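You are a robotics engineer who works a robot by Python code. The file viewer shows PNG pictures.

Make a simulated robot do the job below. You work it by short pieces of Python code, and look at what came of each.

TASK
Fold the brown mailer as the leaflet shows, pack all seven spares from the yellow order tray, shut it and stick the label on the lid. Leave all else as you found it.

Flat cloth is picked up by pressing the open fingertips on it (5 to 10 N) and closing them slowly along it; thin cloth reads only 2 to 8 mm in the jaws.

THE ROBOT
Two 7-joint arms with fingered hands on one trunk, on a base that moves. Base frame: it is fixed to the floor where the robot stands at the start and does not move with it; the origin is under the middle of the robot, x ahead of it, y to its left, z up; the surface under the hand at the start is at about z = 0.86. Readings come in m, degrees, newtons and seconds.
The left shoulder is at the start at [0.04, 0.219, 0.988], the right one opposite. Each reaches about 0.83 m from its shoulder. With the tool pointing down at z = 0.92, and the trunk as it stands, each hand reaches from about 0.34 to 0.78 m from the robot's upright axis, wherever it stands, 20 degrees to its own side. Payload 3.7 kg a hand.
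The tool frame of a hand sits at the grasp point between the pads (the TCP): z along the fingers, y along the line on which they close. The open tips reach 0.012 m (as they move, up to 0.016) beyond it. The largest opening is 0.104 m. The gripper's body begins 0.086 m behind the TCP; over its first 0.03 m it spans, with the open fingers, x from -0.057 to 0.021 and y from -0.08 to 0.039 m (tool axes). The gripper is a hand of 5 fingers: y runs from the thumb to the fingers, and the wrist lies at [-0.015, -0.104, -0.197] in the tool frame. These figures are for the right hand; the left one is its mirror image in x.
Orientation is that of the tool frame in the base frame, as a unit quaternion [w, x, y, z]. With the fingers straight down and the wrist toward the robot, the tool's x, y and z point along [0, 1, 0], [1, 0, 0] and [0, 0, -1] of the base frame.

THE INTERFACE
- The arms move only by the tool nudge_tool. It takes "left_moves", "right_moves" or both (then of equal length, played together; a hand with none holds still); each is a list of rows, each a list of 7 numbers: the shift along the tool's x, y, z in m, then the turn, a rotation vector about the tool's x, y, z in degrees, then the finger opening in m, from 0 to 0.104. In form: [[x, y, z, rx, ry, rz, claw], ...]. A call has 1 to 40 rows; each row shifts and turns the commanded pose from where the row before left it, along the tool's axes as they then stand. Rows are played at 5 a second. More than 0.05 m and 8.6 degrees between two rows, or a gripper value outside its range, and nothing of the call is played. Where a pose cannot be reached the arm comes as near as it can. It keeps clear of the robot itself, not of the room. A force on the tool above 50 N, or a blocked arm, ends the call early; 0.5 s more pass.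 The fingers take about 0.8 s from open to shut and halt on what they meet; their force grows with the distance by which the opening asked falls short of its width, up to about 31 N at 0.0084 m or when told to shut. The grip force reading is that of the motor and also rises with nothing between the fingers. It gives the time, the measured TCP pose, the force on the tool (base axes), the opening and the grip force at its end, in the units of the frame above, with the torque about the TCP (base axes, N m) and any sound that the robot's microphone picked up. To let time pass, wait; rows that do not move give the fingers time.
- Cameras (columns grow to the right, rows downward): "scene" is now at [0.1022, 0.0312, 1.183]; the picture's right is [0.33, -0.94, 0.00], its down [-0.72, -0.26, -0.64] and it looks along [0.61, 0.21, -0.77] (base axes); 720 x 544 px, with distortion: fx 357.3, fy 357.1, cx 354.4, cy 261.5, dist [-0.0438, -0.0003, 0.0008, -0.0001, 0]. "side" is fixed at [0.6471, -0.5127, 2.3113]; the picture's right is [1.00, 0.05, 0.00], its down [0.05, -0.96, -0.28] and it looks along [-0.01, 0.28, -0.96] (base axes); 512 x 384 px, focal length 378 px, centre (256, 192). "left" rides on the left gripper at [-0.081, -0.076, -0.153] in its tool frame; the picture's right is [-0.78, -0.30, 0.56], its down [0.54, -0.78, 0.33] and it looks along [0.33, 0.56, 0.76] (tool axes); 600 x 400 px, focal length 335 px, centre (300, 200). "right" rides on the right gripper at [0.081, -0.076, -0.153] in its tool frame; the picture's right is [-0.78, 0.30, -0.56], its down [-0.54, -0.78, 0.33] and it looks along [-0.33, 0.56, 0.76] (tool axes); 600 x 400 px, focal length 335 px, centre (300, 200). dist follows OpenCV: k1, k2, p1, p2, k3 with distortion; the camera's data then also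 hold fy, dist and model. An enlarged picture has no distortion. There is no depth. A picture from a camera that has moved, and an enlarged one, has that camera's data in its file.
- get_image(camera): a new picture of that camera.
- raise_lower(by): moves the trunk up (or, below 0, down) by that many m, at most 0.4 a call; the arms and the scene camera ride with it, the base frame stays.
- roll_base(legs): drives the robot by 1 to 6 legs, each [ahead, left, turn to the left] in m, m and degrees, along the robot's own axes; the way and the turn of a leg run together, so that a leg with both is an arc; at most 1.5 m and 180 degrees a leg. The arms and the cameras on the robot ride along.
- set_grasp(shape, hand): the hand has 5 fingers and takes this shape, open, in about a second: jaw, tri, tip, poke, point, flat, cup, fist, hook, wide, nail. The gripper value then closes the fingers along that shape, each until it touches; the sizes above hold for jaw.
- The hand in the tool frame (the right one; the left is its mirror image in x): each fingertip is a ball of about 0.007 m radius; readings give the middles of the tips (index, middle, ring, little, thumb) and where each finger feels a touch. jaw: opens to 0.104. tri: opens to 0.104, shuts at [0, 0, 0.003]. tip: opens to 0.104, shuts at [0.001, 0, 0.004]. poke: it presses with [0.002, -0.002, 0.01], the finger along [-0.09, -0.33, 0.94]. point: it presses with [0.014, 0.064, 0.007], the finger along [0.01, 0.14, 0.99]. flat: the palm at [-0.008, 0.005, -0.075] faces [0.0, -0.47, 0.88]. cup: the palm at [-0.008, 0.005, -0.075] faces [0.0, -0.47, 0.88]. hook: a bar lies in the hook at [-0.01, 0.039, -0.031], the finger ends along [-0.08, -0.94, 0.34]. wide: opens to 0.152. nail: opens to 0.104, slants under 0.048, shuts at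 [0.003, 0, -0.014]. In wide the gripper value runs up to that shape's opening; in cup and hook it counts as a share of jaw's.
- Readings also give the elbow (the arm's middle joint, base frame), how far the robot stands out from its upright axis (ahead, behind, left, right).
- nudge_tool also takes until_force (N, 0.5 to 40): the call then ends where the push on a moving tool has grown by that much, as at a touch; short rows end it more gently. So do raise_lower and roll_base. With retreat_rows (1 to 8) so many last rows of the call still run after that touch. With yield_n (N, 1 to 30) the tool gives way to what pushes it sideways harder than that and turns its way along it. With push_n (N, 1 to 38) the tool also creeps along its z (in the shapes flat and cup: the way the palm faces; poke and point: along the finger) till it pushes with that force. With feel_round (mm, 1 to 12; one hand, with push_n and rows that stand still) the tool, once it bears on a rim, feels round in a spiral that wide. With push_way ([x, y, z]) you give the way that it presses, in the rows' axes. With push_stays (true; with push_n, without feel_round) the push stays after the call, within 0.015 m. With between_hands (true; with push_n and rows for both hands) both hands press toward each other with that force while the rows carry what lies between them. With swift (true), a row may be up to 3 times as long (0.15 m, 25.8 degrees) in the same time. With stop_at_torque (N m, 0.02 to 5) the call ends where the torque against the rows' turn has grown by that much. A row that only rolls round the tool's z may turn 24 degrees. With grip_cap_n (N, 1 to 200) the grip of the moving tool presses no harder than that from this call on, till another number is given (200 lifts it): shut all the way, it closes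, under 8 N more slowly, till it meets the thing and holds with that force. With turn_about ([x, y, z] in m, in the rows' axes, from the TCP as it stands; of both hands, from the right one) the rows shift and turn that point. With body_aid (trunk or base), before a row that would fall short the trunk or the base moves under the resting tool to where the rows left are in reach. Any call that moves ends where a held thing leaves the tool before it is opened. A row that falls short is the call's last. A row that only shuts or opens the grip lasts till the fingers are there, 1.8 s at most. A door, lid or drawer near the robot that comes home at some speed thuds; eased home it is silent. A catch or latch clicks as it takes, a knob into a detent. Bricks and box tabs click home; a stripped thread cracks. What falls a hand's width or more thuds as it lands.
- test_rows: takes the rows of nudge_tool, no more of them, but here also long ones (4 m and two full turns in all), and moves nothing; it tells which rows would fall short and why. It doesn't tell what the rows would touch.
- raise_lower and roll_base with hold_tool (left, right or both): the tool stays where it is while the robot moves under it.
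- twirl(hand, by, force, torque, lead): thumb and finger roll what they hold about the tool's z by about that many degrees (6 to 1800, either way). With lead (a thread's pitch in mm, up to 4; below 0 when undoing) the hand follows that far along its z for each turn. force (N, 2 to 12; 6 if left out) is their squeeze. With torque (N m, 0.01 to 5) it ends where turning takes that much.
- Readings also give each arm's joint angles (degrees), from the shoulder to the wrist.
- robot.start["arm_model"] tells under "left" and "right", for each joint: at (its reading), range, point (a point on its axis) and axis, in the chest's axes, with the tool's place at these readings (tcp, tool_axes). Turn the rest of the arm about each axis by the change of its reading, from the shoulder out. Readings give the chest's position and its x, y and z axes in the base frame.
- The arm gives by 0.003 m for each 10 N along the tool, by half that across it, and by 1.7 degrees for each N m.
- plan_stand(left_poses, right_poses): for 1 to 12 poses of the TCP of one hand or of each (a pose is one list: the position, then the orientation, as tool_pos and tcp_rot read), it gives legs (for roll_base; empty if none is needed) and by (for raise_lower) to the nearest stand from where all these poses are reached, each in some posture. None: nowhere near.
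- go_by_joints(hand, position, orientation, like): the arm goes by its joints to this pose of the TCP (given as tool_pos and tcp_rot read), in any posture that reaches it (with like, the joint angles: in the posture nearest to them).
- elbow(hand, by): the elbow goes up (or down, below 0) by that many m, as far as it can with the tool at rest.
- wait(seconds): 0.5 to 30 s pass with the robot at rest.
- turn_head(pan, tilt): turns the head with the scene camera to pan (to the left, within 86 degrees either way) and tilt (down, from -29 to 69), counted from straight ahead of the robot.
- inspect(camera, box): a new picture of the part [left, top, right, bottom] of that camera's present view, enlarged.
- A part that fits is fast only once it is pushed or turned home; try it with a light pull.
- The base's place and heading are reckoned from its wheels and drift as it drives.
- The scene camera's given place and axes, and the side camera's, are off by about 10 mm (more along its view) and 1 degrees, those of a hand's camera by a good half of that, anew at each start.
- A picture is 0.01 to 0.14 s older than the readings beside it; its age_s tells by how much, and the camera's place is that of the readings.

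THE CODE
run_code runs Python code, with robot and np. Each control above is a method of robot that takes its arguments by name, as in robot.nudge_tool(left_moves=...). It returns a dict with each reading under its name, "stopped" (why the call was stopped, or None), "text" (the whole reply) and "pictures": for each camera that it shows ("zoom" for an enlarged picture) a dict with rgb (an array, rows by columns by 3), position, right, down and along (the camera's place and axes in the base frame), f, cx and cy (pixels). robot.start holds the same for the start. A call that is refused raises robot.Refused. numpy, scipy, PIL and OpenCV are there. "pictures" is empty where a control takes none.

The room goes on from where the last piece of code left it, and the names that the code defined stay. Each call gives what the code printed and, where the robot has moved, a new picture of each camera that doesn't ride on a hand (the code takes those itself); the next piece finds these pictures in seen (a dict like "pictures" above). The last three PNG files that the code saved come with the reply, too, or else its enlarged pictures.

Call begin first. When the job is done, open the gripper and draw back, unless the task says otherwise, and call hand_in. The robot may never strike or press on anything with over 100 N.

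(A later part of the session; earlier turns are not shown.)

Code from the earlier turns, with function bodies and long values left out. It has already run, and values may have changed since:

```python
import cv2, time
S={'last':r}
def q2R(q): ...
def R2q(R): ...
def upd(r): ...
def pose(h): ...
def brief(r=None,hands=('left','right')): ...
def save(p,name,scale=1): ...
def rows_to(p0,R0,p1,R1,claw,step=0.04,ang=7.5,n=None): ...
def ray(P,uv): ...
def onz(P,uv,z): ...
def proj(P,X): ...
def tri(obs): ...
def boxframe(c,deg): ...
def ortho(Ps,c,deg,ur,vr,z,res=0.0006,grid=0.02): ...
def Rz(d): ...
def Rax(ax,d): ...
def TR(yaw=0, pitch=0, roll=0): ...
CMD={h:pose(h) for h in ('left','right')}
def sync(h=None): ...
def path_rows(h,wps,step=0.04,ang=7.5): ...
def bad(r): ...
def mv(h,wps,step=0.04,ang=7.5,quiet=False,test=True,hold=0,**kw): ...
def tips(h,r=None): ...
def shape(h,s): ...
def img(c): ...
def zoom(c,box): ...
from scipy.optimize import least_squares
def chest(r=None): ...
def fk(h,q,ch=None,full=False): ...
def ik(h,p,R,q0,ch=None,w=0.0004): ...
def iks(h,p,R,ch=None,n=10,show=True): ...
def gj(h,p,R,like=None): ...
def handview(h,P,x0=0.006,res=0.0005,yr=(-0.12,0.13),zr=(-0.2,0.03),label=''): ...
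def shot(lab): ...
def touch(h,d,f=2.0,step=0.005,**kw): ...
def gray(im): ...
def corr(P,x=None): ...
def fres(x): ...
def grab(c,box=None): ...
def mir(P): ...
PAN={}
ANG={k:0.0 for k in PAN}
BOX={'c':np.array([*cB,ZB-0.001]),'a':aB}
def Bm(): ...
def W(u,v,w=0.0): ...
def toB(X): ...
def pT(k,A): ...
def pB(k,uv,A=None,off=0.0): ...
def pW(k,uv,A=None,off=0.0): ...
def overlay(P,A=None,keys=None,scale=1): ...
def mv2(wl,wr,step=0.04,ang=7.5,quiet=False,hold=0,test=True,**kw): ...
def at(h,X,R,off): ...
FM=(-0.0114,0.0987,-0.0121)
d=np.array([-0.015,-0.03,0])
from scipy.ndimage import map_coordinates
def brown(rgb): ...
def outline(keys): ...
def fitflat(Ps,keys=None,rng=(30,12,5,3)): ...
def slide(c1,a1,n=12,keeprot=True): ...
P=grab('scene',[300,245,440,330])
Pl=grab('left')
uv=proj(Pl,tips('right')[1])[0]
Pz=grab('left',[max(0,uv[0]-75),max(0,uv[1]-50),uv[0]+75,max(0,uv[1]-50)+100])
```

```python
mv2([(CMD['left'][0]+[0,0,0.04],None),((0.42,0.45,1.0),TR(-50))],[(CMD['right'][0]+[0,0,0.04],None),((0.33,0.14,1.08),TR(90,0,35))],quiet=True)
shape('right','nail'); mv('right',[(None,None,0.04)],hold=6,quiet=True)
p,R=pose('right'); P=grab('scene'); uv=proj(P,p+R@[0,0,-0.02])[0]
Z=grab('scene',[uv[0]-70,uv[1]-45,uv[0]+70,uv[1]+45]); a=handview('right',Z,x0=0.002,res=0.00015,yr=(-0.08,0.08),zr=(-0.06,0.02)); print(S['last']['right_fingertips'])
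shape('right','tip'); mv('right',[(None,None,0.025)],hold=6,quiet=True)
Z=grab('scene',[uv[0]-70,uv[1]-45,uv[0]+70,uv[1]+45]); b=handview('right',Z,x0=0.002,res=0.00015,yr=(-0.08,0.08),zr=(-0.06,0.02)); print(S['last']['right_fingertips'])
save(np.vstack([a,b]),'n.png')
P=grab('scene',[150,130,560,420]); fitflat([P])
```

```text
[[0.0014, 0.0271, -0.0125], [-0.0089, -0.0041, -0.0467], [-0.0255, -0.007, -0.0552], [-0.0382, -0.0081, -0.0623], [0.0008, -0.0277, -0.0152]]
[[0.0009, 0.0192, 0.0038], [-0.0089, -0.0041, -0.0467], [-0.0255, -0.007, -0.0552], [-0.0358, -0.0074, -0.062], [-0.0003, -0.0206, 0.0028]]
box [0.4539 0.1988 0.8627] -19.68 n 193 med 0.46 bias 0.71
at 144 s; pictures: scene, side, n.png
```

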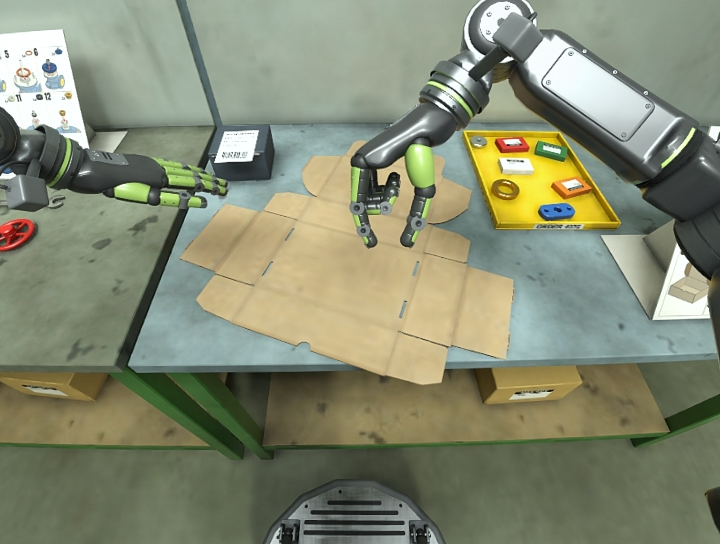

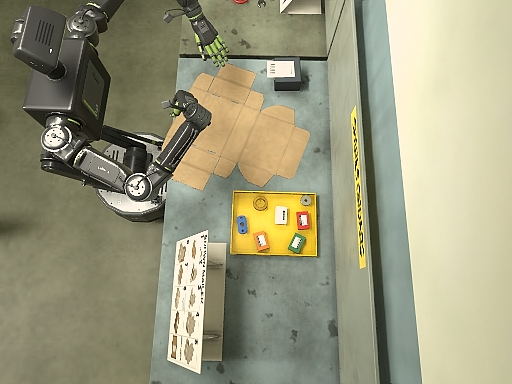

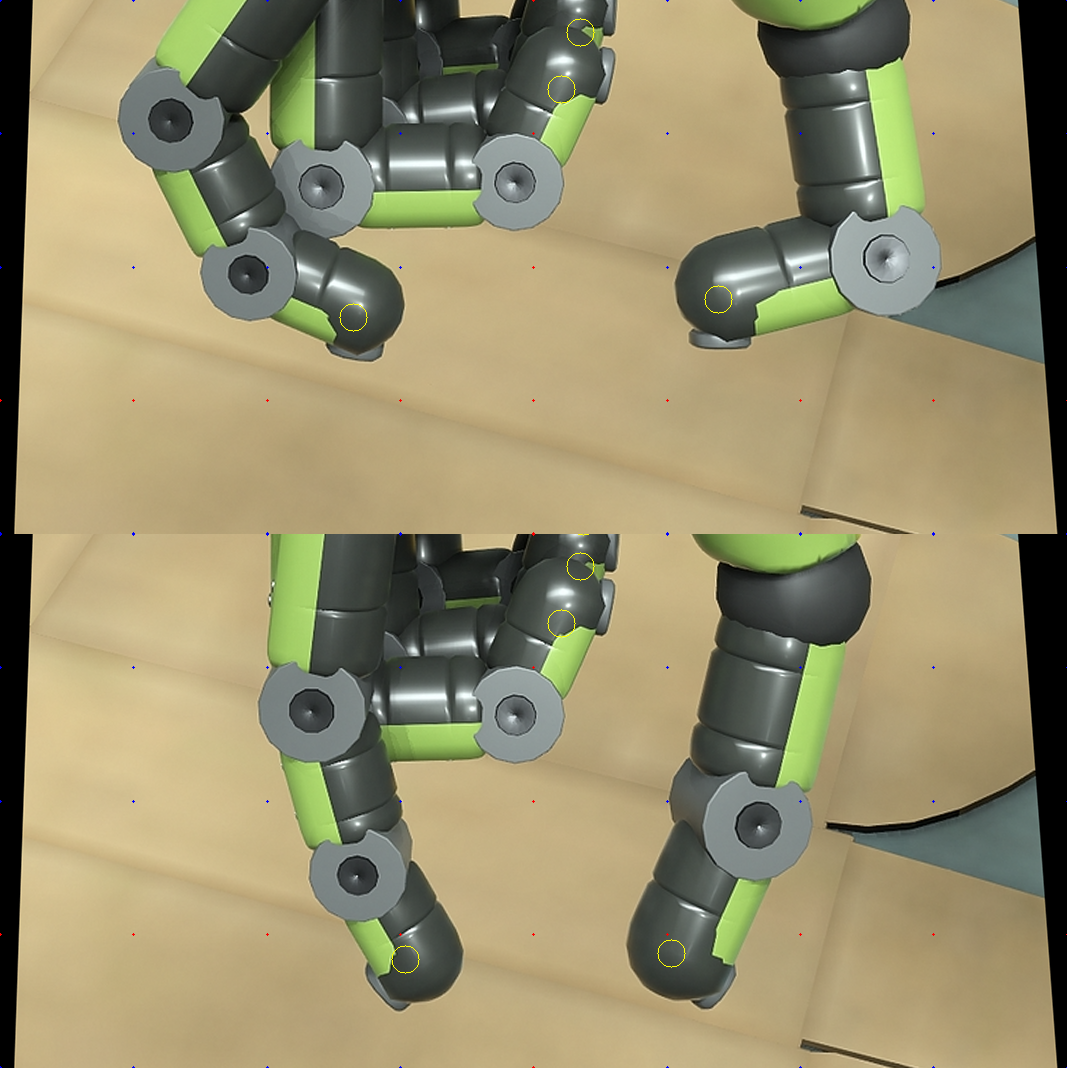

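```python
MCP=np.array([(0.010,0.030,-0.0765),(-0.010,0.034,-0.078),(-0.028,0.031,-0.080),(-0.046,0.024,-0.084)]); CMC=np.array((0.006,-0.029,-0.093))
curl=[[(-0.010,0.032,-0.031),(-0.010,0.003,-0.031),(-0.009,-0.004,-0.047)],[(-0.027,0.029,-0.036),(-0.026,0.002,-0.038),(-0.025,-0.007,-0.055)],[(-0.043,0.022,-0.048),(-0.04,0.0,-0.047),(-0.037,-0.008,-0.062)]]
HS={}
HS['jaw',0.104]=[[(0.008,0.0435,-0.0315),(0.007,0.0525,-0.009),(0.006,0.058,0.003)],[(-0.011,0.0625,-0.041),(-0.011,0.0645,-0.0135),(-0.011,0.059,0.004)],[(-0.028,0.052,-0.04),(-0.028,0.058,-0.015),(-0.028,0.059,0)],[(-0.044,0.045,-0.053),(-0.043,0.053,-0.033),(-0.0425,0.057,-0.019)],[(0.004,-0.0425,-0.049),(0.002,-0.054,-0.0155),(0,-0.0596,0.002)]]
HS['jaw',0.0]=[[(0.008,0.018,-0.0305),(0.007,0.011,-0.007),(0.006,0.007,0.004)],[(-0.011,0.0335,-0.03),(-0.011,0.021,-0.0065),(-0.011,0.007,0.004)],[(-0.028,0.026,-0.034),(-0.027,0.016,-0.011),(-0.027,0.008,0)],[(-0.044,0.02,-0.046),(-0.043,0.014,-0.025),(-0.042,0.01,-0.012)],[(0.004,-0.028,-0.0465),(0.002,-0.017,-0.0155),(0,-0.008,0.003)]]
HS['poke',0]=[[(0.005,0.018,-0.0305),(0.003,0.0105,-0.007),(0.0016,0.0035,0.0035)],[(-0.01,0.0355,-0.03),(-0.01,0.0065,-0.0265),(-0.009,-0.0045,-0.0426)]]+curl[1:]+[[(0.008,-0.0425,-0.0465),(0.009,-0.0185,-0.021),(0.0097,0.0004,-0.0387)]]
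HS['point',0]=[[(0.012,0.0445,-0.0315),(0.0135,0.0545,-0.007),(0.0144,0.0625,0.001)]]+curl+[[(0.016,-0.0165,-0.049),(0.018,0.013,-0.025),(0.018,0.0327,-0.027)]]
HS['fist',0]=[[(0.008,0.031,-0.032),(0.007,0.0,-0.033),(0.007,-0.0036,-0.053)]]+curl+[[(0.022,0.012,-0.066),(0.028,0.028,-0.04),(0.03,0.030,-0.0203)]]
ft=np.array([[0.0125,0.0955,-0.0257],[-0.0109,0.1055,-0.020],[-0.0332,0.0974,-0.0238],[-0.0555,0.0764,-0.0358]])
HS['flat',0]=[[tuple(m+(t-m)*.53),tuple(m+(t-m)*.82),tuple(t)] for m,t in zip(MCP,ft)]+[[(0.025,0.005,-0.068),(0.035,0.036,-0.052),(0.041,0.056,-0.047)]]
HS['tip',0.104]=[[(0.004,0.042,-0.0315),(0.001,0.0505,-0.009),(0,0.0563,0.0033)]]+curl+[[(0.004,-0.0425,-0.049),(0.002,-0.055,-0.0175),(0,-0.0575,0.002)]]
HS['tip',0.025]=[[(0.004,0.0335,-0.0335),(0.002,0.0264,-0.0088),(0.001,0.0192,0.0038)]]+curl+[[(0.004,-0.039,-0.051),(0.002,-0.034,-0.0165),(0,-0.0206,0.0028)]]
HS['tip',0.0]=[[(0.004,0.024,-0.031),(0.002,0.015,-0.008),(0.001,0.007,0.004)]]+curl+[[(0.004,-0.03,-0.048),(0.002,-0.02,-0.016),(0,-0.008,0.003)]]
HS['nail',0.04]=[[(0.005,0.0545,-0.042),(0.003,0.0428,-0.019),(0.0014,0.0271,-0.0125)]]+curl+[[(0.004,-0.045,-0.056),(0.002,-0.053,-0.021),(0.001,-0.0277,-0.0152)]]
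HS['nail',0.015]=[[(0.005,0.046,-0.034),(0.003,0.031,-0.016),(0.0028,0.0155,-0.0138)]]+curl+[[(0.004,-0.034,-0.052),(0.002,-0.04,-0.018),(0.002,-0.0162,-0.0147)]]
def hjoints(s,o):
    ks=sorted(k[1] for k in HS if k[0]==s); A=np.array([HS[s,k] for k in ks])
    if len(ks)==1: return A[0]
    return np.apply_along_axis(lambda v:np.interp(o,ks,v),0,A)
def hsph(h,s,o):
    J=hjoints(s,o); C=[];Rr=[];Nn=[]
    def seg(a,b,r0,r1,nm,n=None):
        a=np.array(a);b=np.array(b); n=n or max(2,int(np.linalg.norm(a-b)/0.006))
        for t in np.linspace(0,1,n): C.append(a+(b-a)*t);Rr.append(r0+(r1-r0)*t);Nn.append(nm)
    for i,nm in enumerate(['idx','mid','ring','lit']):
        seg(MCP[i],J[i,0],.0095,.008,nm+'1');seg(J[i,0],J[i,1],.008,.007,nm+'2');seg(J[i,1],J[i,2],.007,.007,nm+'3')
        seg((MCP[i][0]*.7-.004,-0.04,-0.11),MCP[i],.019,.011,'palm')
    seg(CMC,J[4,0],.014,.012,'th1');seg(J[4,0],J[4,1],.01,.0085,'th2');seg(J[4,1],J[4,2],.008,.0075,'th3')
    seg((-0.015,-0.058,-0.135),(-0.015,-0.104,-0.197),.034,.045,'wrist');seg((0.086,-0.084,-0.164),(0.02,-0.08,-0.165),.025,.01,'cam')
    C=np.array(C)
    if h=='left': C=C*[-1,1,1]
    return C,np.array(Rr),Nn
def pdist(k,XB,A):
    R,t=pT(k,A); L=(XB-t)@R; poly=np.array(PAN[k][3],np.float32)
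    d=np.array([max(0,-cv2.pointPolygonTest(poly,(float(a),float(b)),True)) for a,b in L[:,:2]]); return np.hypot(d,L[:,2])-1
def clear(h,p,R,s,o,A=None,lim=12,keys=None,show=True):
    A=A or ANG; C,Rr,Nn=hsph(h,s,o); XB=toB(p+C@R.T); out={}
    for k in keys or PAN:
        d=pdist(k,XB,A)-Rr*1000; j=d.argmin()
        if d[j]<lim: out[k]=(Nn[j],round(float(d[j]),1))
    d=XB[:,2]+1-Rr*1000; j=d.argmin()
    if d[j]<lim: out['table']=(Nn[j],round(float(d[j]),1))
    if show: print(out)
    return out
def hh(pl,sl,ol,pr,sr,or_):
    C1,r1,n1=hsph('left',sl,ol);C2,r2,n2=hsph('right',sr,or_); X1=pl[0]+C1@pl[1].T;X2=pr[0]+C2@pr[1].T
    D=np.linalg.norm(X1[:,None]-X2[None],axis=2)-r1[:,None]-r2[None]; i,j=np.unravel_index(D.argmin(),D.shape); return n1[i],n2[j],round(float(D[i,j])*1000)
def TB(yaw=0,pitch=0,roll=0): return TR(yaw+BOX['a'],pitch,roll)
PT=(0.0144,0.0625,0.001)
holdL=at('left',W(40,50,8),TB(-70,5),PT)
for a in (0,90,130): clear('left',*holdL,'point',0,{'front':a})
shape('left','point'); shape('right','point')
mv('right',[((0.33,-0.05,1.0),TR(40,20))],quiet=True)
mv('left',[at('left',W(40,50,90),TB(-70,5),PT),at('left',W(40,50,22),TB(-70,5),PT)],quiet=True)
touch('left',(0,0,-0.03),3)
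r=mv('left',[CMD['left']],hold=5,push_n=10,push_stays=True); print(r['left_fingertips'][0],toB(tips('left'))[0])
```

```text
{'base': ('idx3', 0.0), 'table': ('idx3', 2.0)}
{'base': ('idx3', 0.0), 'table': ('idx3', 2.0)}
{'base': ('idx3', 0.0), 'table': ('idx3', 2.0)}
t 152.9 stopped: stopped in row 6 (left hand): the force on the tool changed by as much as was asked; the commanded pose now lies on the row's line, as far along as the tool got
  left [0.5204, 0.2975, 0.8626] y [ 0.01 -1.    0.09] z [ 0.   -0.09 -1.  ] F [0.9, 0.3, 0.9] open 0.096 gf 0.0 J [69.0, 28.8, -68.3, 58.0, 107.9, -72.0, -70.4] el [0.2616, 0.5343, 1.0608]
  > left_touch: [[-0.0138, 0.0625, 0.0049], -, -, -, -]
  > left joints allow a turn about the tool's z of: [30.0, -210.0]
  > stopped in row 6 (left hand): the force on the tool changed by as much as was asked; the commanded pose now lies on the row's line, as far along as the tool got
t 154.4 stopped: None
  left [0.5203, 0.296, 0.8606] y [ 0.01 -0.99  0.11] z [ 0.   -0.11 -0.99] F [-0.5, 2.6, 9.0] open 0.0 gf 0.1 J [68.5, 28.3, -67.8, 56.9, 108.5, -72.0, -71.5] el [0.2604, 0.5305, 1.0588]
  > left_touch: [[-0.0151, 0.0633, 0.0047], -, -, -, -]
  > left joints allow a turn about the tool's z of: [30.0, -210.0]
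[-0.0139, 0.0634, -0.0004] [38.2558 49.9533  5.1362]
at 154 s; pictures: scene, side
```

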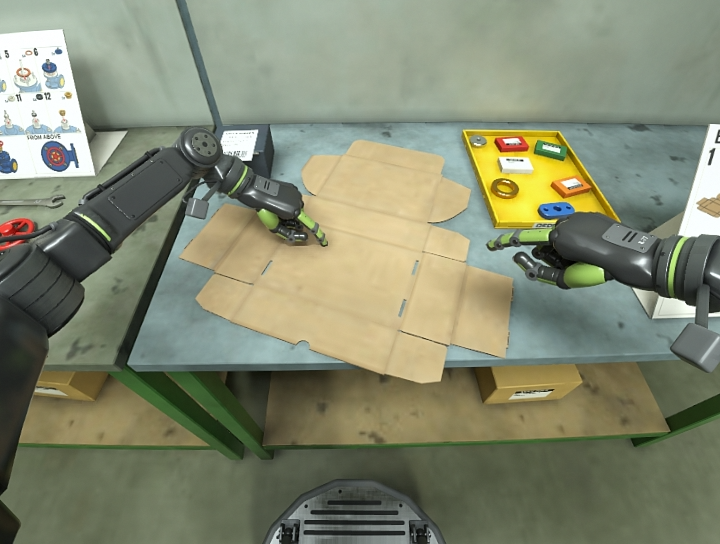

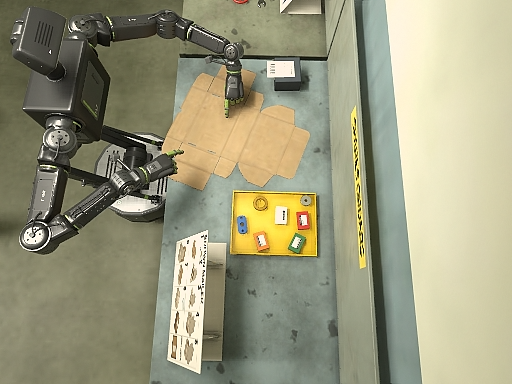

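```python
def tabledge(y): return 0.2778-0.0156*y
for uv in [(-163,-129),(-163,-110),(-156,-125),(-154,-135),(-150,-150)]:
    X=W(*uv); print(uv,X,round((tabledge(X[1])-X[0])*1000,1))
for yaw,pitch in [(30,60),(45,60),(45,45),(60,55)]:
    p,R=at('right',W(-157,-127,-12),TR(yaw,pitch),PT); print(yaw,pitch); iks('right',p,R,n=3); clear('right',p,R,'point',0,keys=['front','efR','sideR','inR'])
    C,Rr,Nn=hsph('right','point',0); X=p+C@R.T; d=np.hypot(np.maximum(0,tabledge(X[:,1])-X[:,0]),np.maximum(0,X[:,2]-0.8617))-Rr; print('table',Nn[d.argmin()],d.min())
```

```text
(-163, -129) [0.257  0.1322 0.8627] 18.7
(-163, -110) [0.2634 0.1501 0.8627] 12.0
(-156, -125) [0.265  0.1336 0.8627] 10.8
(-154, -135) [0.2635 0.1235 0.8627] 12.4
(-150, -150) [0.2622 0.108  0.8627] 13.9
30 60
[-22.  42. -49. 116.  56.  38. -45.] margin 28 elbow [-0.09 -0.25  0.92]
[ -9.  48. -66. 116.  68.  49. -53.] margin 28 elbow [-0.04 -0.27  0.93]
{'front': ('idx3', 4.0), 'efR': ('idx3', 4.2), 'table': ('wrist', -101.2)}
table idx3 0.005400008477800928
45 60
[-15.  49. -47. 113.  36.  32. -15.] margin 31 elbow [-0.06 -0.27  0.94]
[ -3.  55. -64. 113.  52.  39. -28.] margin 31 elbow [-0.01 -0.29  0.96]
[  22.   57.  -95.  113. -112.  -53.  142.] margin 30 elbow [ 0.06 -0.3   0.98]
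{'front': ('idx3', 4.0), 'efR': ('ring1', -1.0), 'table': ('wrist', -101.2)}
table idx3 0.005400008477800928
45 45
[-23.  52. -36. 128.  73.  10. -50.] margin 16 elbow [-0.07 -0.29  0.96]
[ -3.  62. -62. 128.  87.  25. -58.] margin 16 elbow [-0.01 -0.32  0.99]
[  3.  63. -69. 128. -91. -28. 121.] margin 16 elbow [ 0.01 -0.32  1.  ]
{'front': ('idx3', 4.0), 'efR': ('ring1', -8.2), 'table': ('th1', -43.5)}
table idx3 0.005400008477800928
60 55
[  5.  60. -62. 112.  27.  31.   5.] margin 32 elbow [ 0.02 -0.31  0.98]
{'front': ('idx3', 4.0), 'efR': ('ring1', -9.7), 'table': ('wrist', -78.8)}
table lit1 -0.0083
at 154 s; pictures: none, as the robot has not moved
```

```python
R1=TR(25,60)
mv('right',[at('right',W(-200,-127,70),TR(25,45),PT),at('right',W(-200,-127,-14),R1,PT),at('right',W(-157,-125,-14),R1,PT)])
print(toB(tips('right'))[0])
P=grab('scene',[340,310,500,430]); save(overlay(P),'ov.png')
```

```text
TEST right right hand would fall short: row 1, 2, 3, 4, 5, 6, 7 (row 1: joint 4 at its end (1 is at the shoulder); short by 0.01 m and 1.0 degrees; another posture of the arm reaches the last pose; with body_aid the robot looks for a place from which the rows are in reach)
right fingertips at the last pose, as now bent (base frame): [[0.262, 0.132, 0.849], [0.195, 0.074, 0.818], [0.196, 0.058, 0.819], [0.198, 0.045, 0.82], [0.224, 0.119, 0.835]]
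Traceback (most recent call last):
  File "code32", line 3, in <module>
    mv('right',[at('right',W(-200,-127,70),TR(25,45),PT),at('right',W(-200,-127,-14),R1,PT),at('right',W(-157,-125,-14),R1,PT)])
    ~~^^^^^^^^^^^^^^^^^^^^^^^^^^^^^^^^^^^^^^^^^^^^^^^^^^^^^^^^^^^^^^^^^^^^^^^^^^^^^^^^^^^^^^^^^^^^^^^^^^^^^^^^^^^^^^^^^^^^^^^^^^
  File "code13", line 23, in mv
    if not t.startswith('every row'): print('TEST',h,t); raise RuntimeError('unreachable')
                                                         ^^^^^^^^^^^^^^^^^^^^^^^^^^^^^^^^^
RuntimeError: unreachable
at 154 s; pictures: scene, side
```

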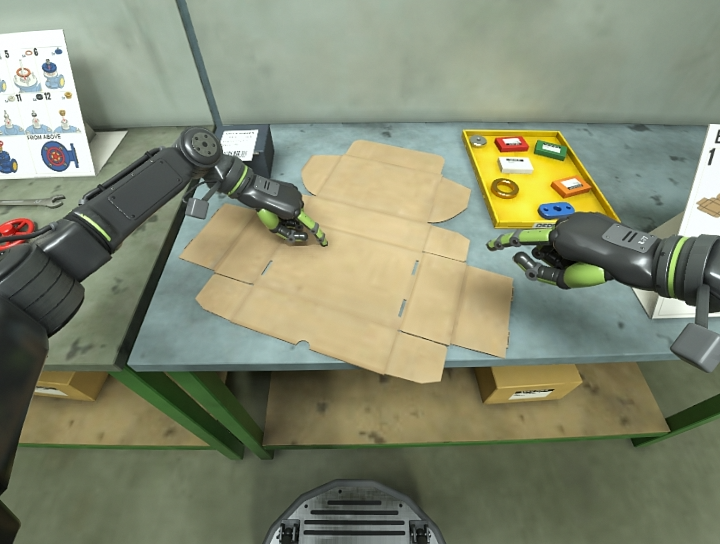

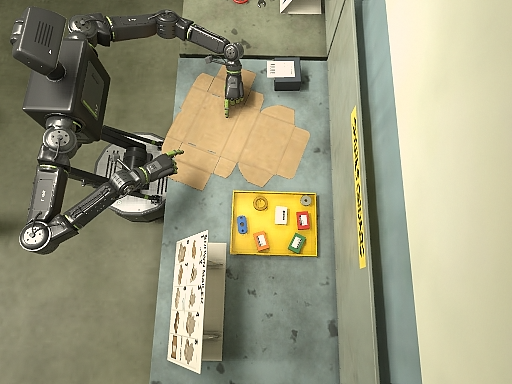

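```python
mv('right',[at('right',(0.40,0.08,0.99),TR(35,62),PT),at('right',(0.30,0.12,0.94),TR(25,68),PT),at('right',W(-195,-127,25),TR(25,68),PT),at('right',W(-195,-127,-14),R1,PT),at('right',W(-157,-125,-14),R1,PT)])
print(toB(tips('right'))[0])
P=grab('scene',[340,310,500,430]); save(overlay(P),'ov.png')
```

```text
t 159.3 stopped: None
  right [0.2408, 0.1079, 0.7922] y [0.45 0.22 0.86] z [ 0.78  0.37 -0.5 ] F [0.2, 0.4, -0.1] open 0.0 gf 0.1 J [11.1, 47.8, -92.8, 115.6, -97.8, -67.8, 117.1] el [0.0313, -0.2659, 0.931]
  > left_touch: [[-0.0145, 0.0617, 0.0045], -, -, -, -]
  > right joints allow a turn about the tool's z of: [150.0, -80.0]
[-157.5976 -124.69    -16.4572]
at 159 s; pictures: scene, side, ov.png
```

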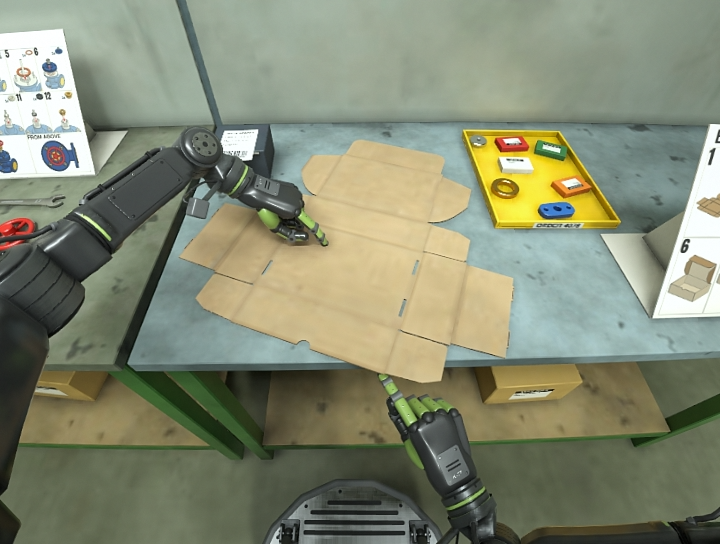

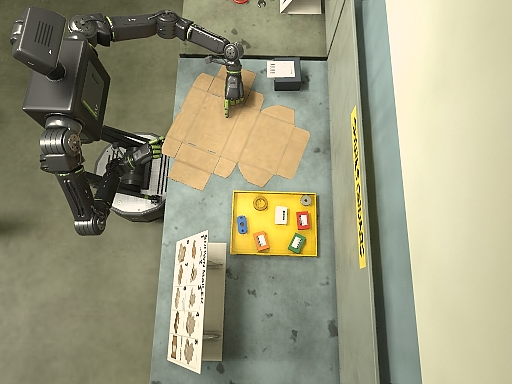

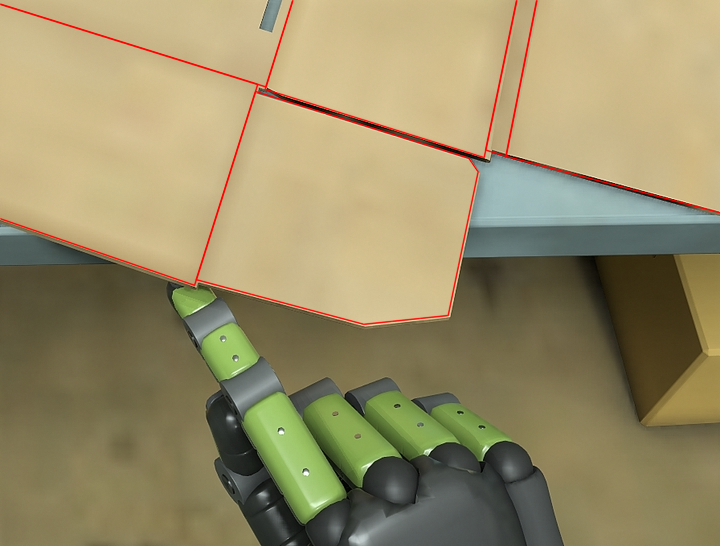

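```python
def fpt(th,rad,v,off=-8.5): return pW('front',(-85-rad,v),{'front':th},off)[0]
mv('right',[at('right',fpt(0,72,-125),R1,PT),at('right',fpt(10,70,-123),R1,PT),at('right',fpt(20,66,-118),R1,PT)],step=0.005,hold=4)
print(toB(tips('right'))[0],S['last']['left_contact_force'])
P=grab('scene',[170,200,530,430]); save(overlay(P,{'front':20}),'ov.png')
```

```text
t 162.0 stopped: None
  right [0.2484, 0.1103, 0.8226] y [0.45 0.22 0.86] z [ 0.78  0.37 -0.5 ] F [-3.7, -2.4, -1.9] open 0.0 gf 0.0 J [12.0, 49.6, -91.3, 121.7, -94.9, -65.6, 112.8] el [0.0333, -0.2733, 0.9421]
  > left_touch: [[-0.0171, 0.0646, 0.0038], -, -, -, -]
  > right_touch: [[0.0123, 0.0683, -0.0136], -, -, -, -]
  > right joints allow a turn about the tool's z of: [130.0, -250.0]
[-151.5708 -119.8219   13.9864] [0.4, 1.2, 10.6]
at 162 s; pictures: scene, side, ov.png
```

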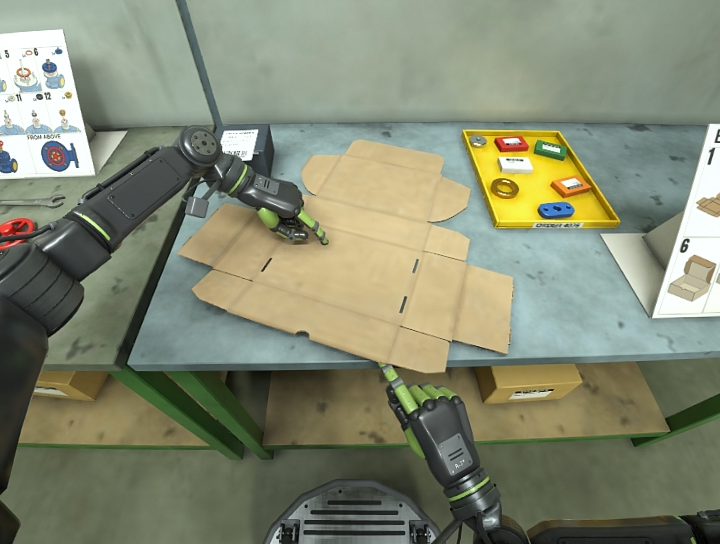

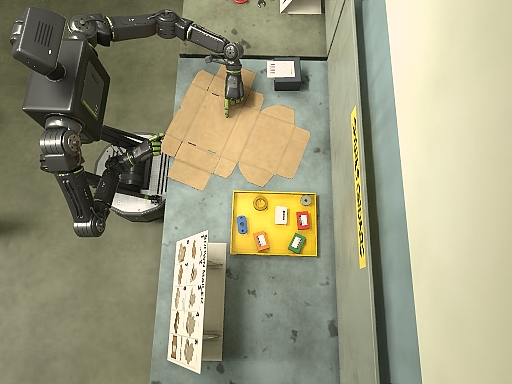

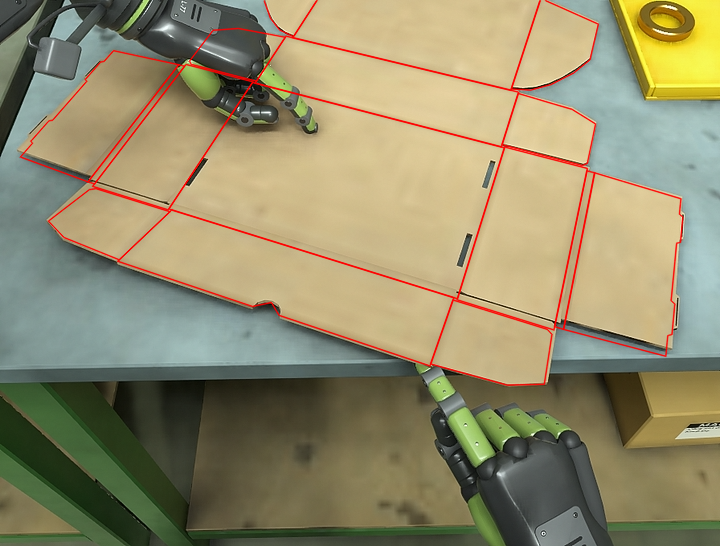

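```python
mv('right',[at('right',fpt(0,72,-125,-11),R1,PT)],step=0.008,quiet=True)
def hold(h,X,R,f=10,off=PT,via=()):
    mv(h,list(via)+[at(h,np.array(X)+[0,0,0.016],R,off)],quiet=True)
    rows,end,cl=path_rows(h,[(CMD[h][0]+[0,0,-0.025],None)],0.005)
    r=upd(robot.nudge_tool(**{h+'_moves':rows},until_force=3)); sync(h)
    r=mv(h,[CMD[h]],hold=4,push_n=f,push_stays=True,quiet=True,test=False); print(h,'hold',r[h+'_contact_force'],toB(tips(h))[0]); return r
def lift(h,d=0.015,**kw):
    sync(h); return mv(h,[(CMD[h][0]+[0,0,d],None)],quiet=True,**kw)
lift('left')
for a in (0,90,110): clear('left',*at('left',W(-10,0,8),TB(-72,5),PT),'point',0,{'front':a})
hold('left',W(-10,0,6),TB(-72,5),12)
P=grab('scene',[150,130,560,420]); fitflat([P]); save(overlay(P),'ov.png')
```

```text
{'base': ('idx3', 0.0), 'table': ('idx3', 2.0)}
{'base': ('idx3', 0.0), 'table': ('idx3', 2.0)}
{'base': ('idx3', 0.0), 'front': ('th1', 9.4), 'table': ('idx3', 2.0)}
left hold [0.2, 3.4, 10.5] [-9.4359 -0.8471  4.6196]
box [0.4549 0.1981 0.8627] -19.42 n 196 med 0.13 bias 0.65
at 168 s; pictures: scene, side, ov.png
```

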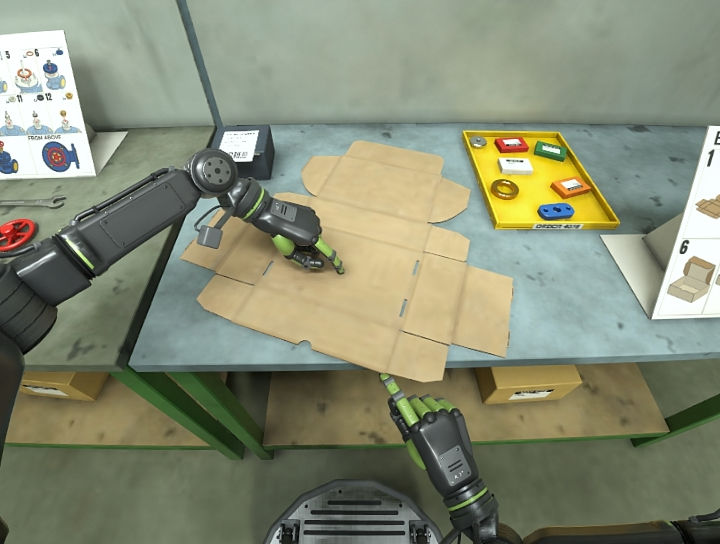

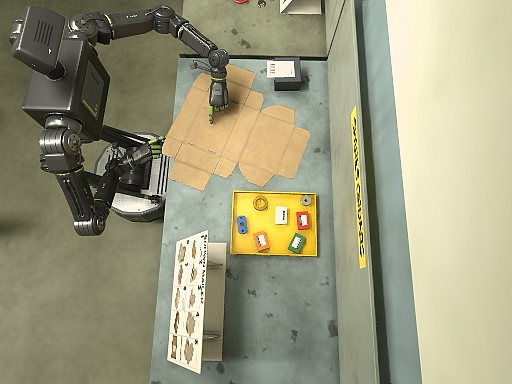

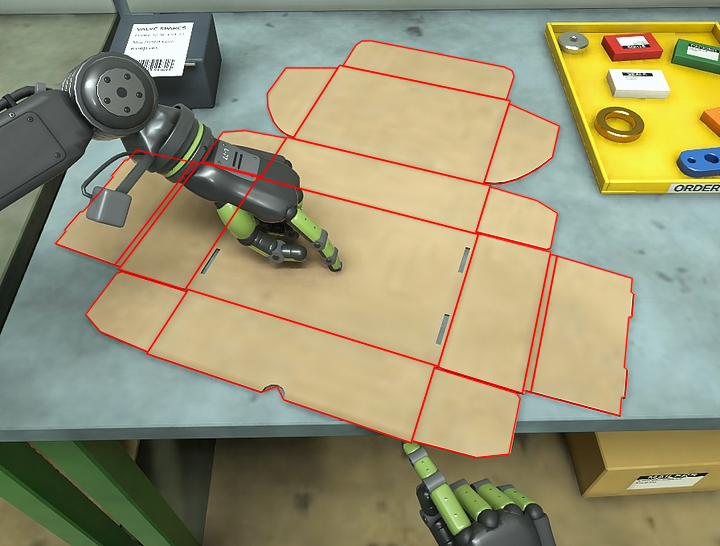

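```python
mv('right',[at('right',fpt(th,rad,v),TR(25,62),PT) for th,rad,v in [(0,72,-125),(10,72,-124),(20,72,-122),(30,71,-116),(40,69,-106),(50,68,-95)]],step=0.007,hold=4)
print(toB(tips('right'))[0],S['last']['left_contact_force'])
P=grab('scene',[170,200,530,430]); save(overlay(P,{'front':50}),'ov.png')
```

```text
t 171.9 stopped: None
  right [0.2705, 0.1281, 0.8556] y [0.43 0.21 0.88] z [ 0.8   0.37 -0.47] F [-2.6, -0.1, -2.5] open 0.0003 gf 0.1 J [15.0, 47.5, -88.9, 124.6, -90.3, -63.1, 108.0] el [0.049, -0.263, 0.9368]
  > left_touch: [[-0.0167, 0.0651, 0.0043], -, -, -, -]
  > right_touch: [[0.011, 0.0711, 0.004], -, -, -, -]
  > right joints allow a turn about the tool's z of: [130.0, -190.0]
[-139.7649  -95.1472   49.3117] [3.0, 2.0, 10.6]
at 172 s; pictures: scene, side, ov.png
```

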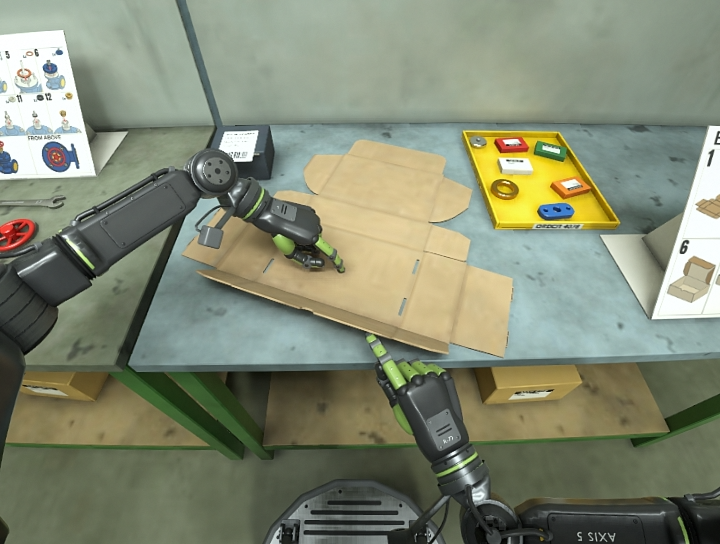

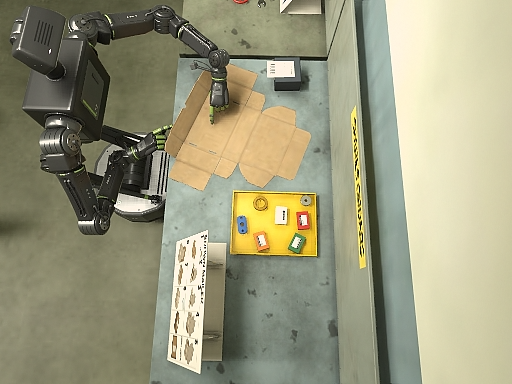

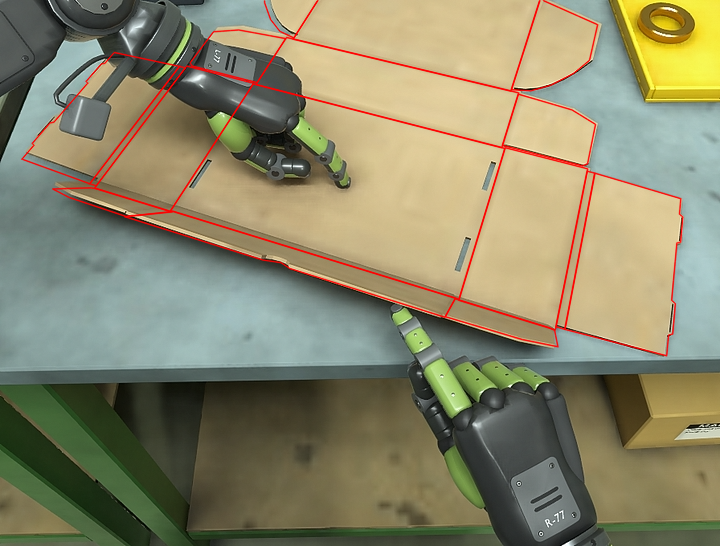

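```python
FLAT=['back','lid','tuck','dustL','dustR','ebL','ebR','sideL','sideR','inL','inR']
P=grab('scene',[150,130,560,420]); fitflat([P],FLAT,(8,4,3))
mv('right',[at('right',fpt(th,rad,v),TR(25,62),PT) for th,rad,v in [(55,67,-80),(62,66,-60),(70,66,-40),(80,66,-20),(95,66,-10)]],step=0.008,hold=4)
print(toB(tips('right'))[0],S['last']['left_contact_force'])
P=grab('scene',[150,130,560,420]); fitflat([P],FLAT,(8,4,3)); save(overlay(P,{'front':95}),'ov1.png')
mv('right',[at('right',fpt(th,rad,v),TR(25,62),PT) for th,rad,v in [(80,66,-10),(60,66,-10),(40,70,-10)]],step=0.008,hold=4)
P=grab('scene',[150,130,560,420]); save(overlay(P,{'front':65}),'ov2.png')
```

```text
box [0.4594 0.1977 0.8627] -20.34 n 156 med 0.39 bias 0.66
t 176.2 stopped: None
  right [0.3504, 0.1935, 0.876] y [0.42 0.21 0.88] z [ 0.8   0.38 -0.47] F [-2.4, -0.9, 1.1] open 0.0003 gf 0.0 J [23.6, 33.9, -82.4, 117.5, -75.3, -56.7, 99.2] el [0.1032, -0.2038, 0.908]
  > left_touch: [[-0.0151, 0.066, 0.004], -, -, -, -]
  > right_touch: [[0.0103, 0.0651, 0.003], -, -, -, -]
  > right joints allow a turn about the tool's z of: [110.0, -180.0]
[-90.6862  -9.8535  69.9857] [3.4, 2.0, 11.0]
box [0.4593 0.1978 0.8627] -20.35 n 159 med 0.35 bias 0.62
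t 179.0 stopped: None
  right [0.2946, 0.2121, 0.8451] y [0.43 0.21 0.88] z [ 0.8   0.37 -0.48] F [-1.3, 0.3, 3.6] open 0.0958 gf 0.0 J [17.3, 30.5, -87.4, 115.6, -83.1, -61.9, 98.7] el [0.0752, -0.1901, 0.8888]
  > left_touch: [[-0.0144, 0.064, 0.0056], -, -, -, -]
  > right_touch: [-, -, [-0.029, -0.004, -0.0369], -, [0.0135, 0.0061, -0.0199]]
  > right joints allow a turn about the tool's z of: [110.0, -170.0]
at 179 s; pictures: scene, side, ov1.png, ov2.png
```

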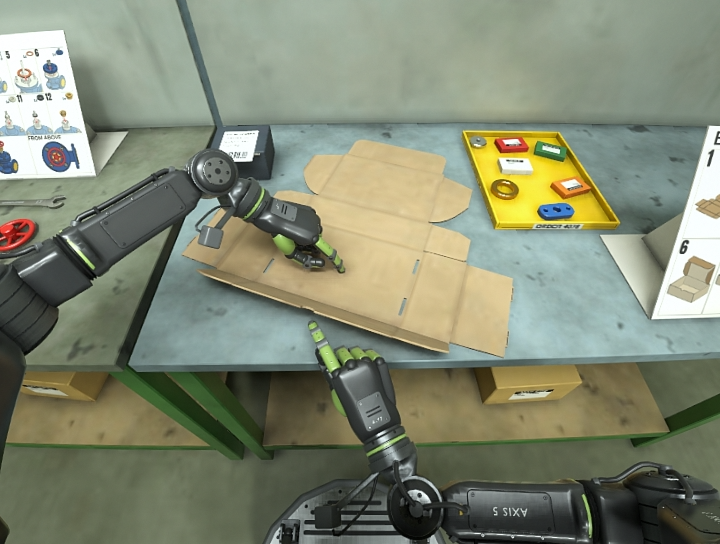

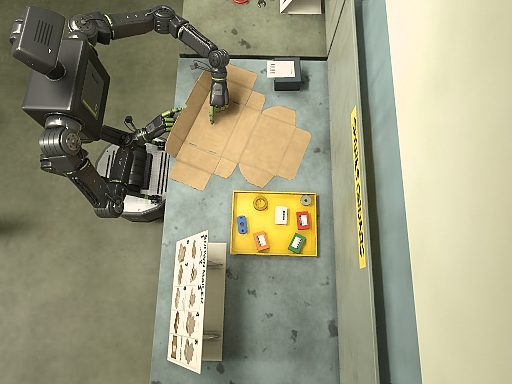

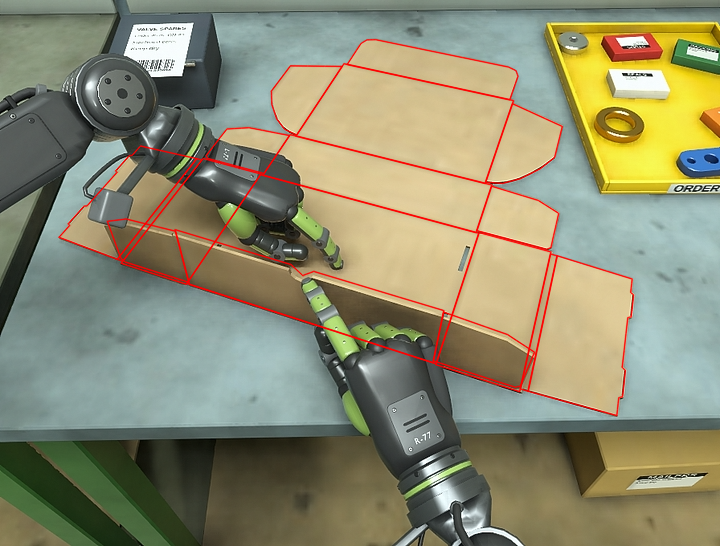

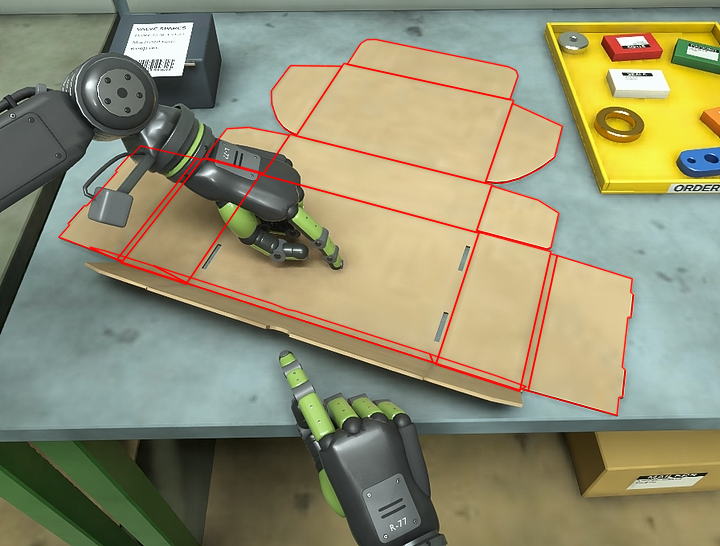

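```python
lift('right',0.015)
def fitang(clicks,free,prior=None):
    # clicks: (P,panel,(u,v),(px,py)); free: hinge names or x,y,a
    def setx(x):
        for k,v in zip(free,x):
            if k=='x': BOX['c'][0]=v/1000
            elif k=='y': BOX['c'][1]=v/1000
            elif k=='a': BOX['a']=v
            else: ANG[k]=v
    x0=[BOX['c'][0]*1000 if k=='x' else BOX['c'][1]*1000 if k=='y' else BOX['a'] if k=='a' else ANG[k] for k in free]
    def f(x):
        setx(x); e=[]
        for P,k,uv,px in clicks:
            X=pW(k,uv)[0]; e.append((proj(P,X)[0]-px)/P['f']*np.linalg.norm(X-P['position'])*1000)
        return np.r_[np.concatenate(e),(x-x0)*0.01]
    s=least_squares(f,np.array(x0,float)); f(s.x)
    print({k:round(float(v),1) for k,v in zip(free,s.x)},'res mm',np.linalg.norm(s.fun[:2*len(clicks)].reshape(-1,2),axis=1).round(1))
ANG['front']=55
fitang([(P,'front',(-163,-129),(424,378)),(P,'front',(-163,11),(268,329)),(P,'front',(-163,-11),(290,335))],['front'])
upd(robot.wait(seconds=10))
P=grab('scene',[150,130,560,420]); save(overlay(P),'ov2.png')
```

```text
{'front': 49.5} res mm [1.8 3.6 1.8]
at 190 s; pictures: scene, side, ov2.png
```

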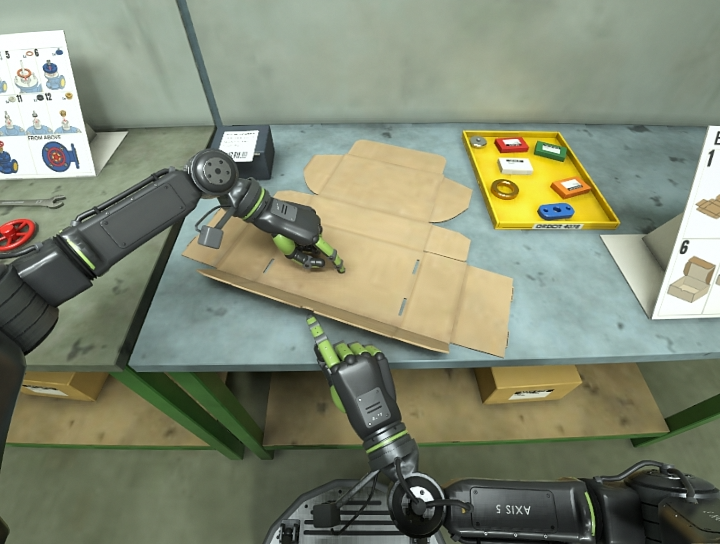

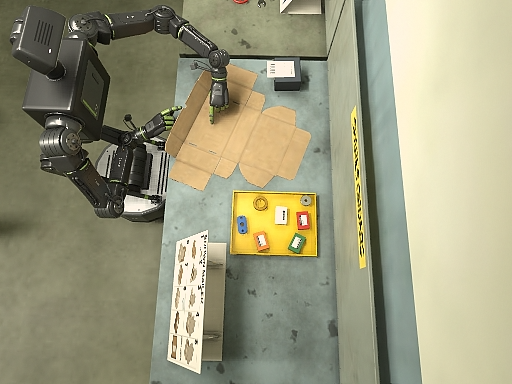

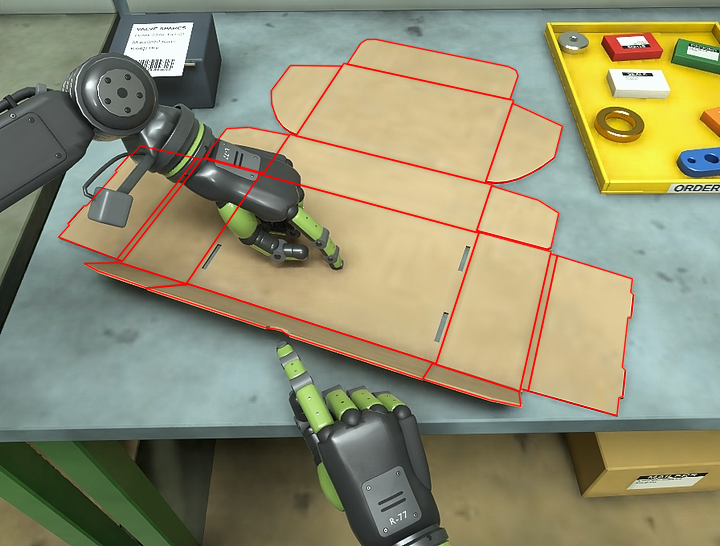

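```python
lift('left')
clear('left',*at('left',W(50,20,8),TB(-72,5),PT),'point',0,{'front':150})
seq=[(50,66,-35,62),(70,64,-35,56),(90,63,-35,50),(105,63,-35,45),(120,63,-35,40),(130,63,-35,36),(138,63,-35,34)]
for th,rad,v,pi in seq:
    pr=at('right',fpt(th,rad,v),TR(15,pi),PT); print(th,hh(at('left',W(50,20,8),TB(-72,5),PT),'point',0,pr,'point',0),end=' '); clear('right',*pr,'point',0,{'front':th})
hold('left',W(50,20,6),TB(-72,5),12)
```

```text
{'base': ('idx3', 0.0), 'table': ('idx3', 2.0)}
50 ('th3', 'idx3', 176) {'front': ('idx3', 0.5), 'table': ('wrist', -53.0)}
70 ('th3', 'idx3', 161) {'front': ('idx3', 0.5), 'table': ('wrist', -14.1)}
90 ('th3', 'idx3', 143) {'front': ('idx3', 0.5)}
105 ('th3', 'idx3', 130) {'front': ('idx3', 0.5)}
120 ('th3', 'idx3', 117) {'front': ('idx3', 0.5)}
130 ('idx2', 'idx3', 108) {'front': ('idx3', 0.5)}
138 ('idx2', 'idx3', 102) {'front': ('idx3', 0.5)}
left hold [1.2, 4.3, 11.3] [47.6549 18.9423  2.7487]
at 194 s; pictures: scene, side
```

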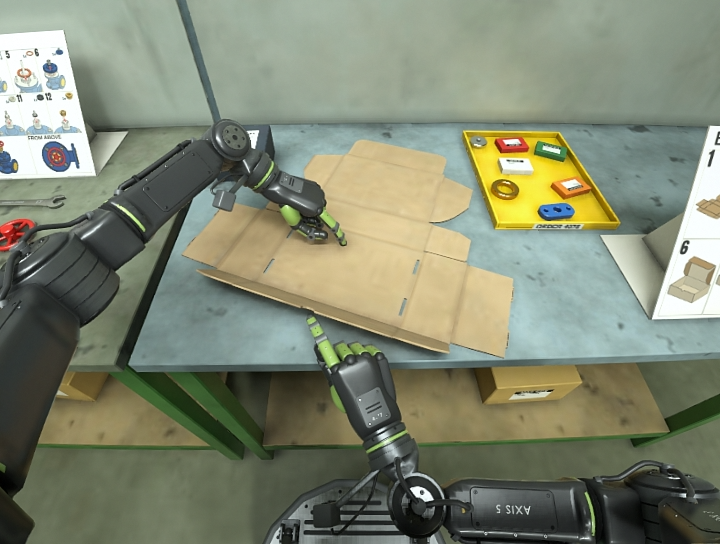

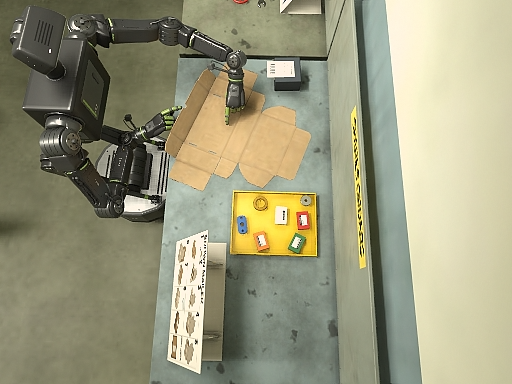

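```python
seq=[(52,68,-35,62),(70,66,-35,60),(90,65,-35,56),(105,65,-35,52),(120,65,-35,50),(130,65,-35,48),(138,65,-35,46)]
mv('right',[at('right',fpt(th,rad,v),TR(15,pi),PT) for th,rad,v,pi in seq],step=0.009,hold=4)
print(toB(tips('right'))[0],S['last']['left_contact_force'])
P=grab('scene',[150,130,560,420]); fitflat([P],FLAT,(8,4,3)); save(overlay(P,{'front':138}),'ov1.png')
mv('right',[at('right',fpt(th,rad,v),TR(15,pi),PT) for th,rad,v,pi in seq[::-1][1:-1]],step=0.012,hold=2)
P=grab('scene',[150,130,560,420]); save(overlay(P,{'front':90}),'ov2.png')
```

```text
t 198.3 stopped: None
  right [0.3712, 0.1571, 0.8699] y [0.66 0.18 0.73] z [ 0.7   0.2  -0.68] F [-2.2, 1.5, 2.7] open 0.0 gf 0.0 J [22.4, 33.2, -73.6, 125.2, -48.4, -64.4, 78.6] el [0.0982, -0.2023, 0.9059]
  > left_touch: [[-0.0157, 0.0664, 0.0039], -, -, -, -]
  > right_touch: [[0.0104, 0.0672, 0.0044], -, -, -, -]
  > right joints allow a turn about the tool's z of: [90.0, -130.0]
[-41.7443 -32.5176  55.1848] [3.8, -1.2, 11.6]
box [0.4617 0.1934 0.8627] -18.76 n 150 med 0.34 bias 0.6
t 200.4 stopped: None
  right [0.3173, 0.1745, 0.8673] y [0.49 0.12 0.87] z [ 0.84  0.23 -0.5 ] F [-0.1, -0.5, -0.4] open 0.0 gf 0.0 J [13.7, 30.6, -80.9, 120.6, -78.5, -67.3, 90.9] el [0.0584, -0.1902, 0.8862]
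  > left_touch: [[-0.0164, 0.066, 0.0049], -, -, -, -]
  > right joints allow a turn about the tool's z of: [100.0, -190.0]
at 200 s; pictures: scene, side, ov1.png, ov2.png
```

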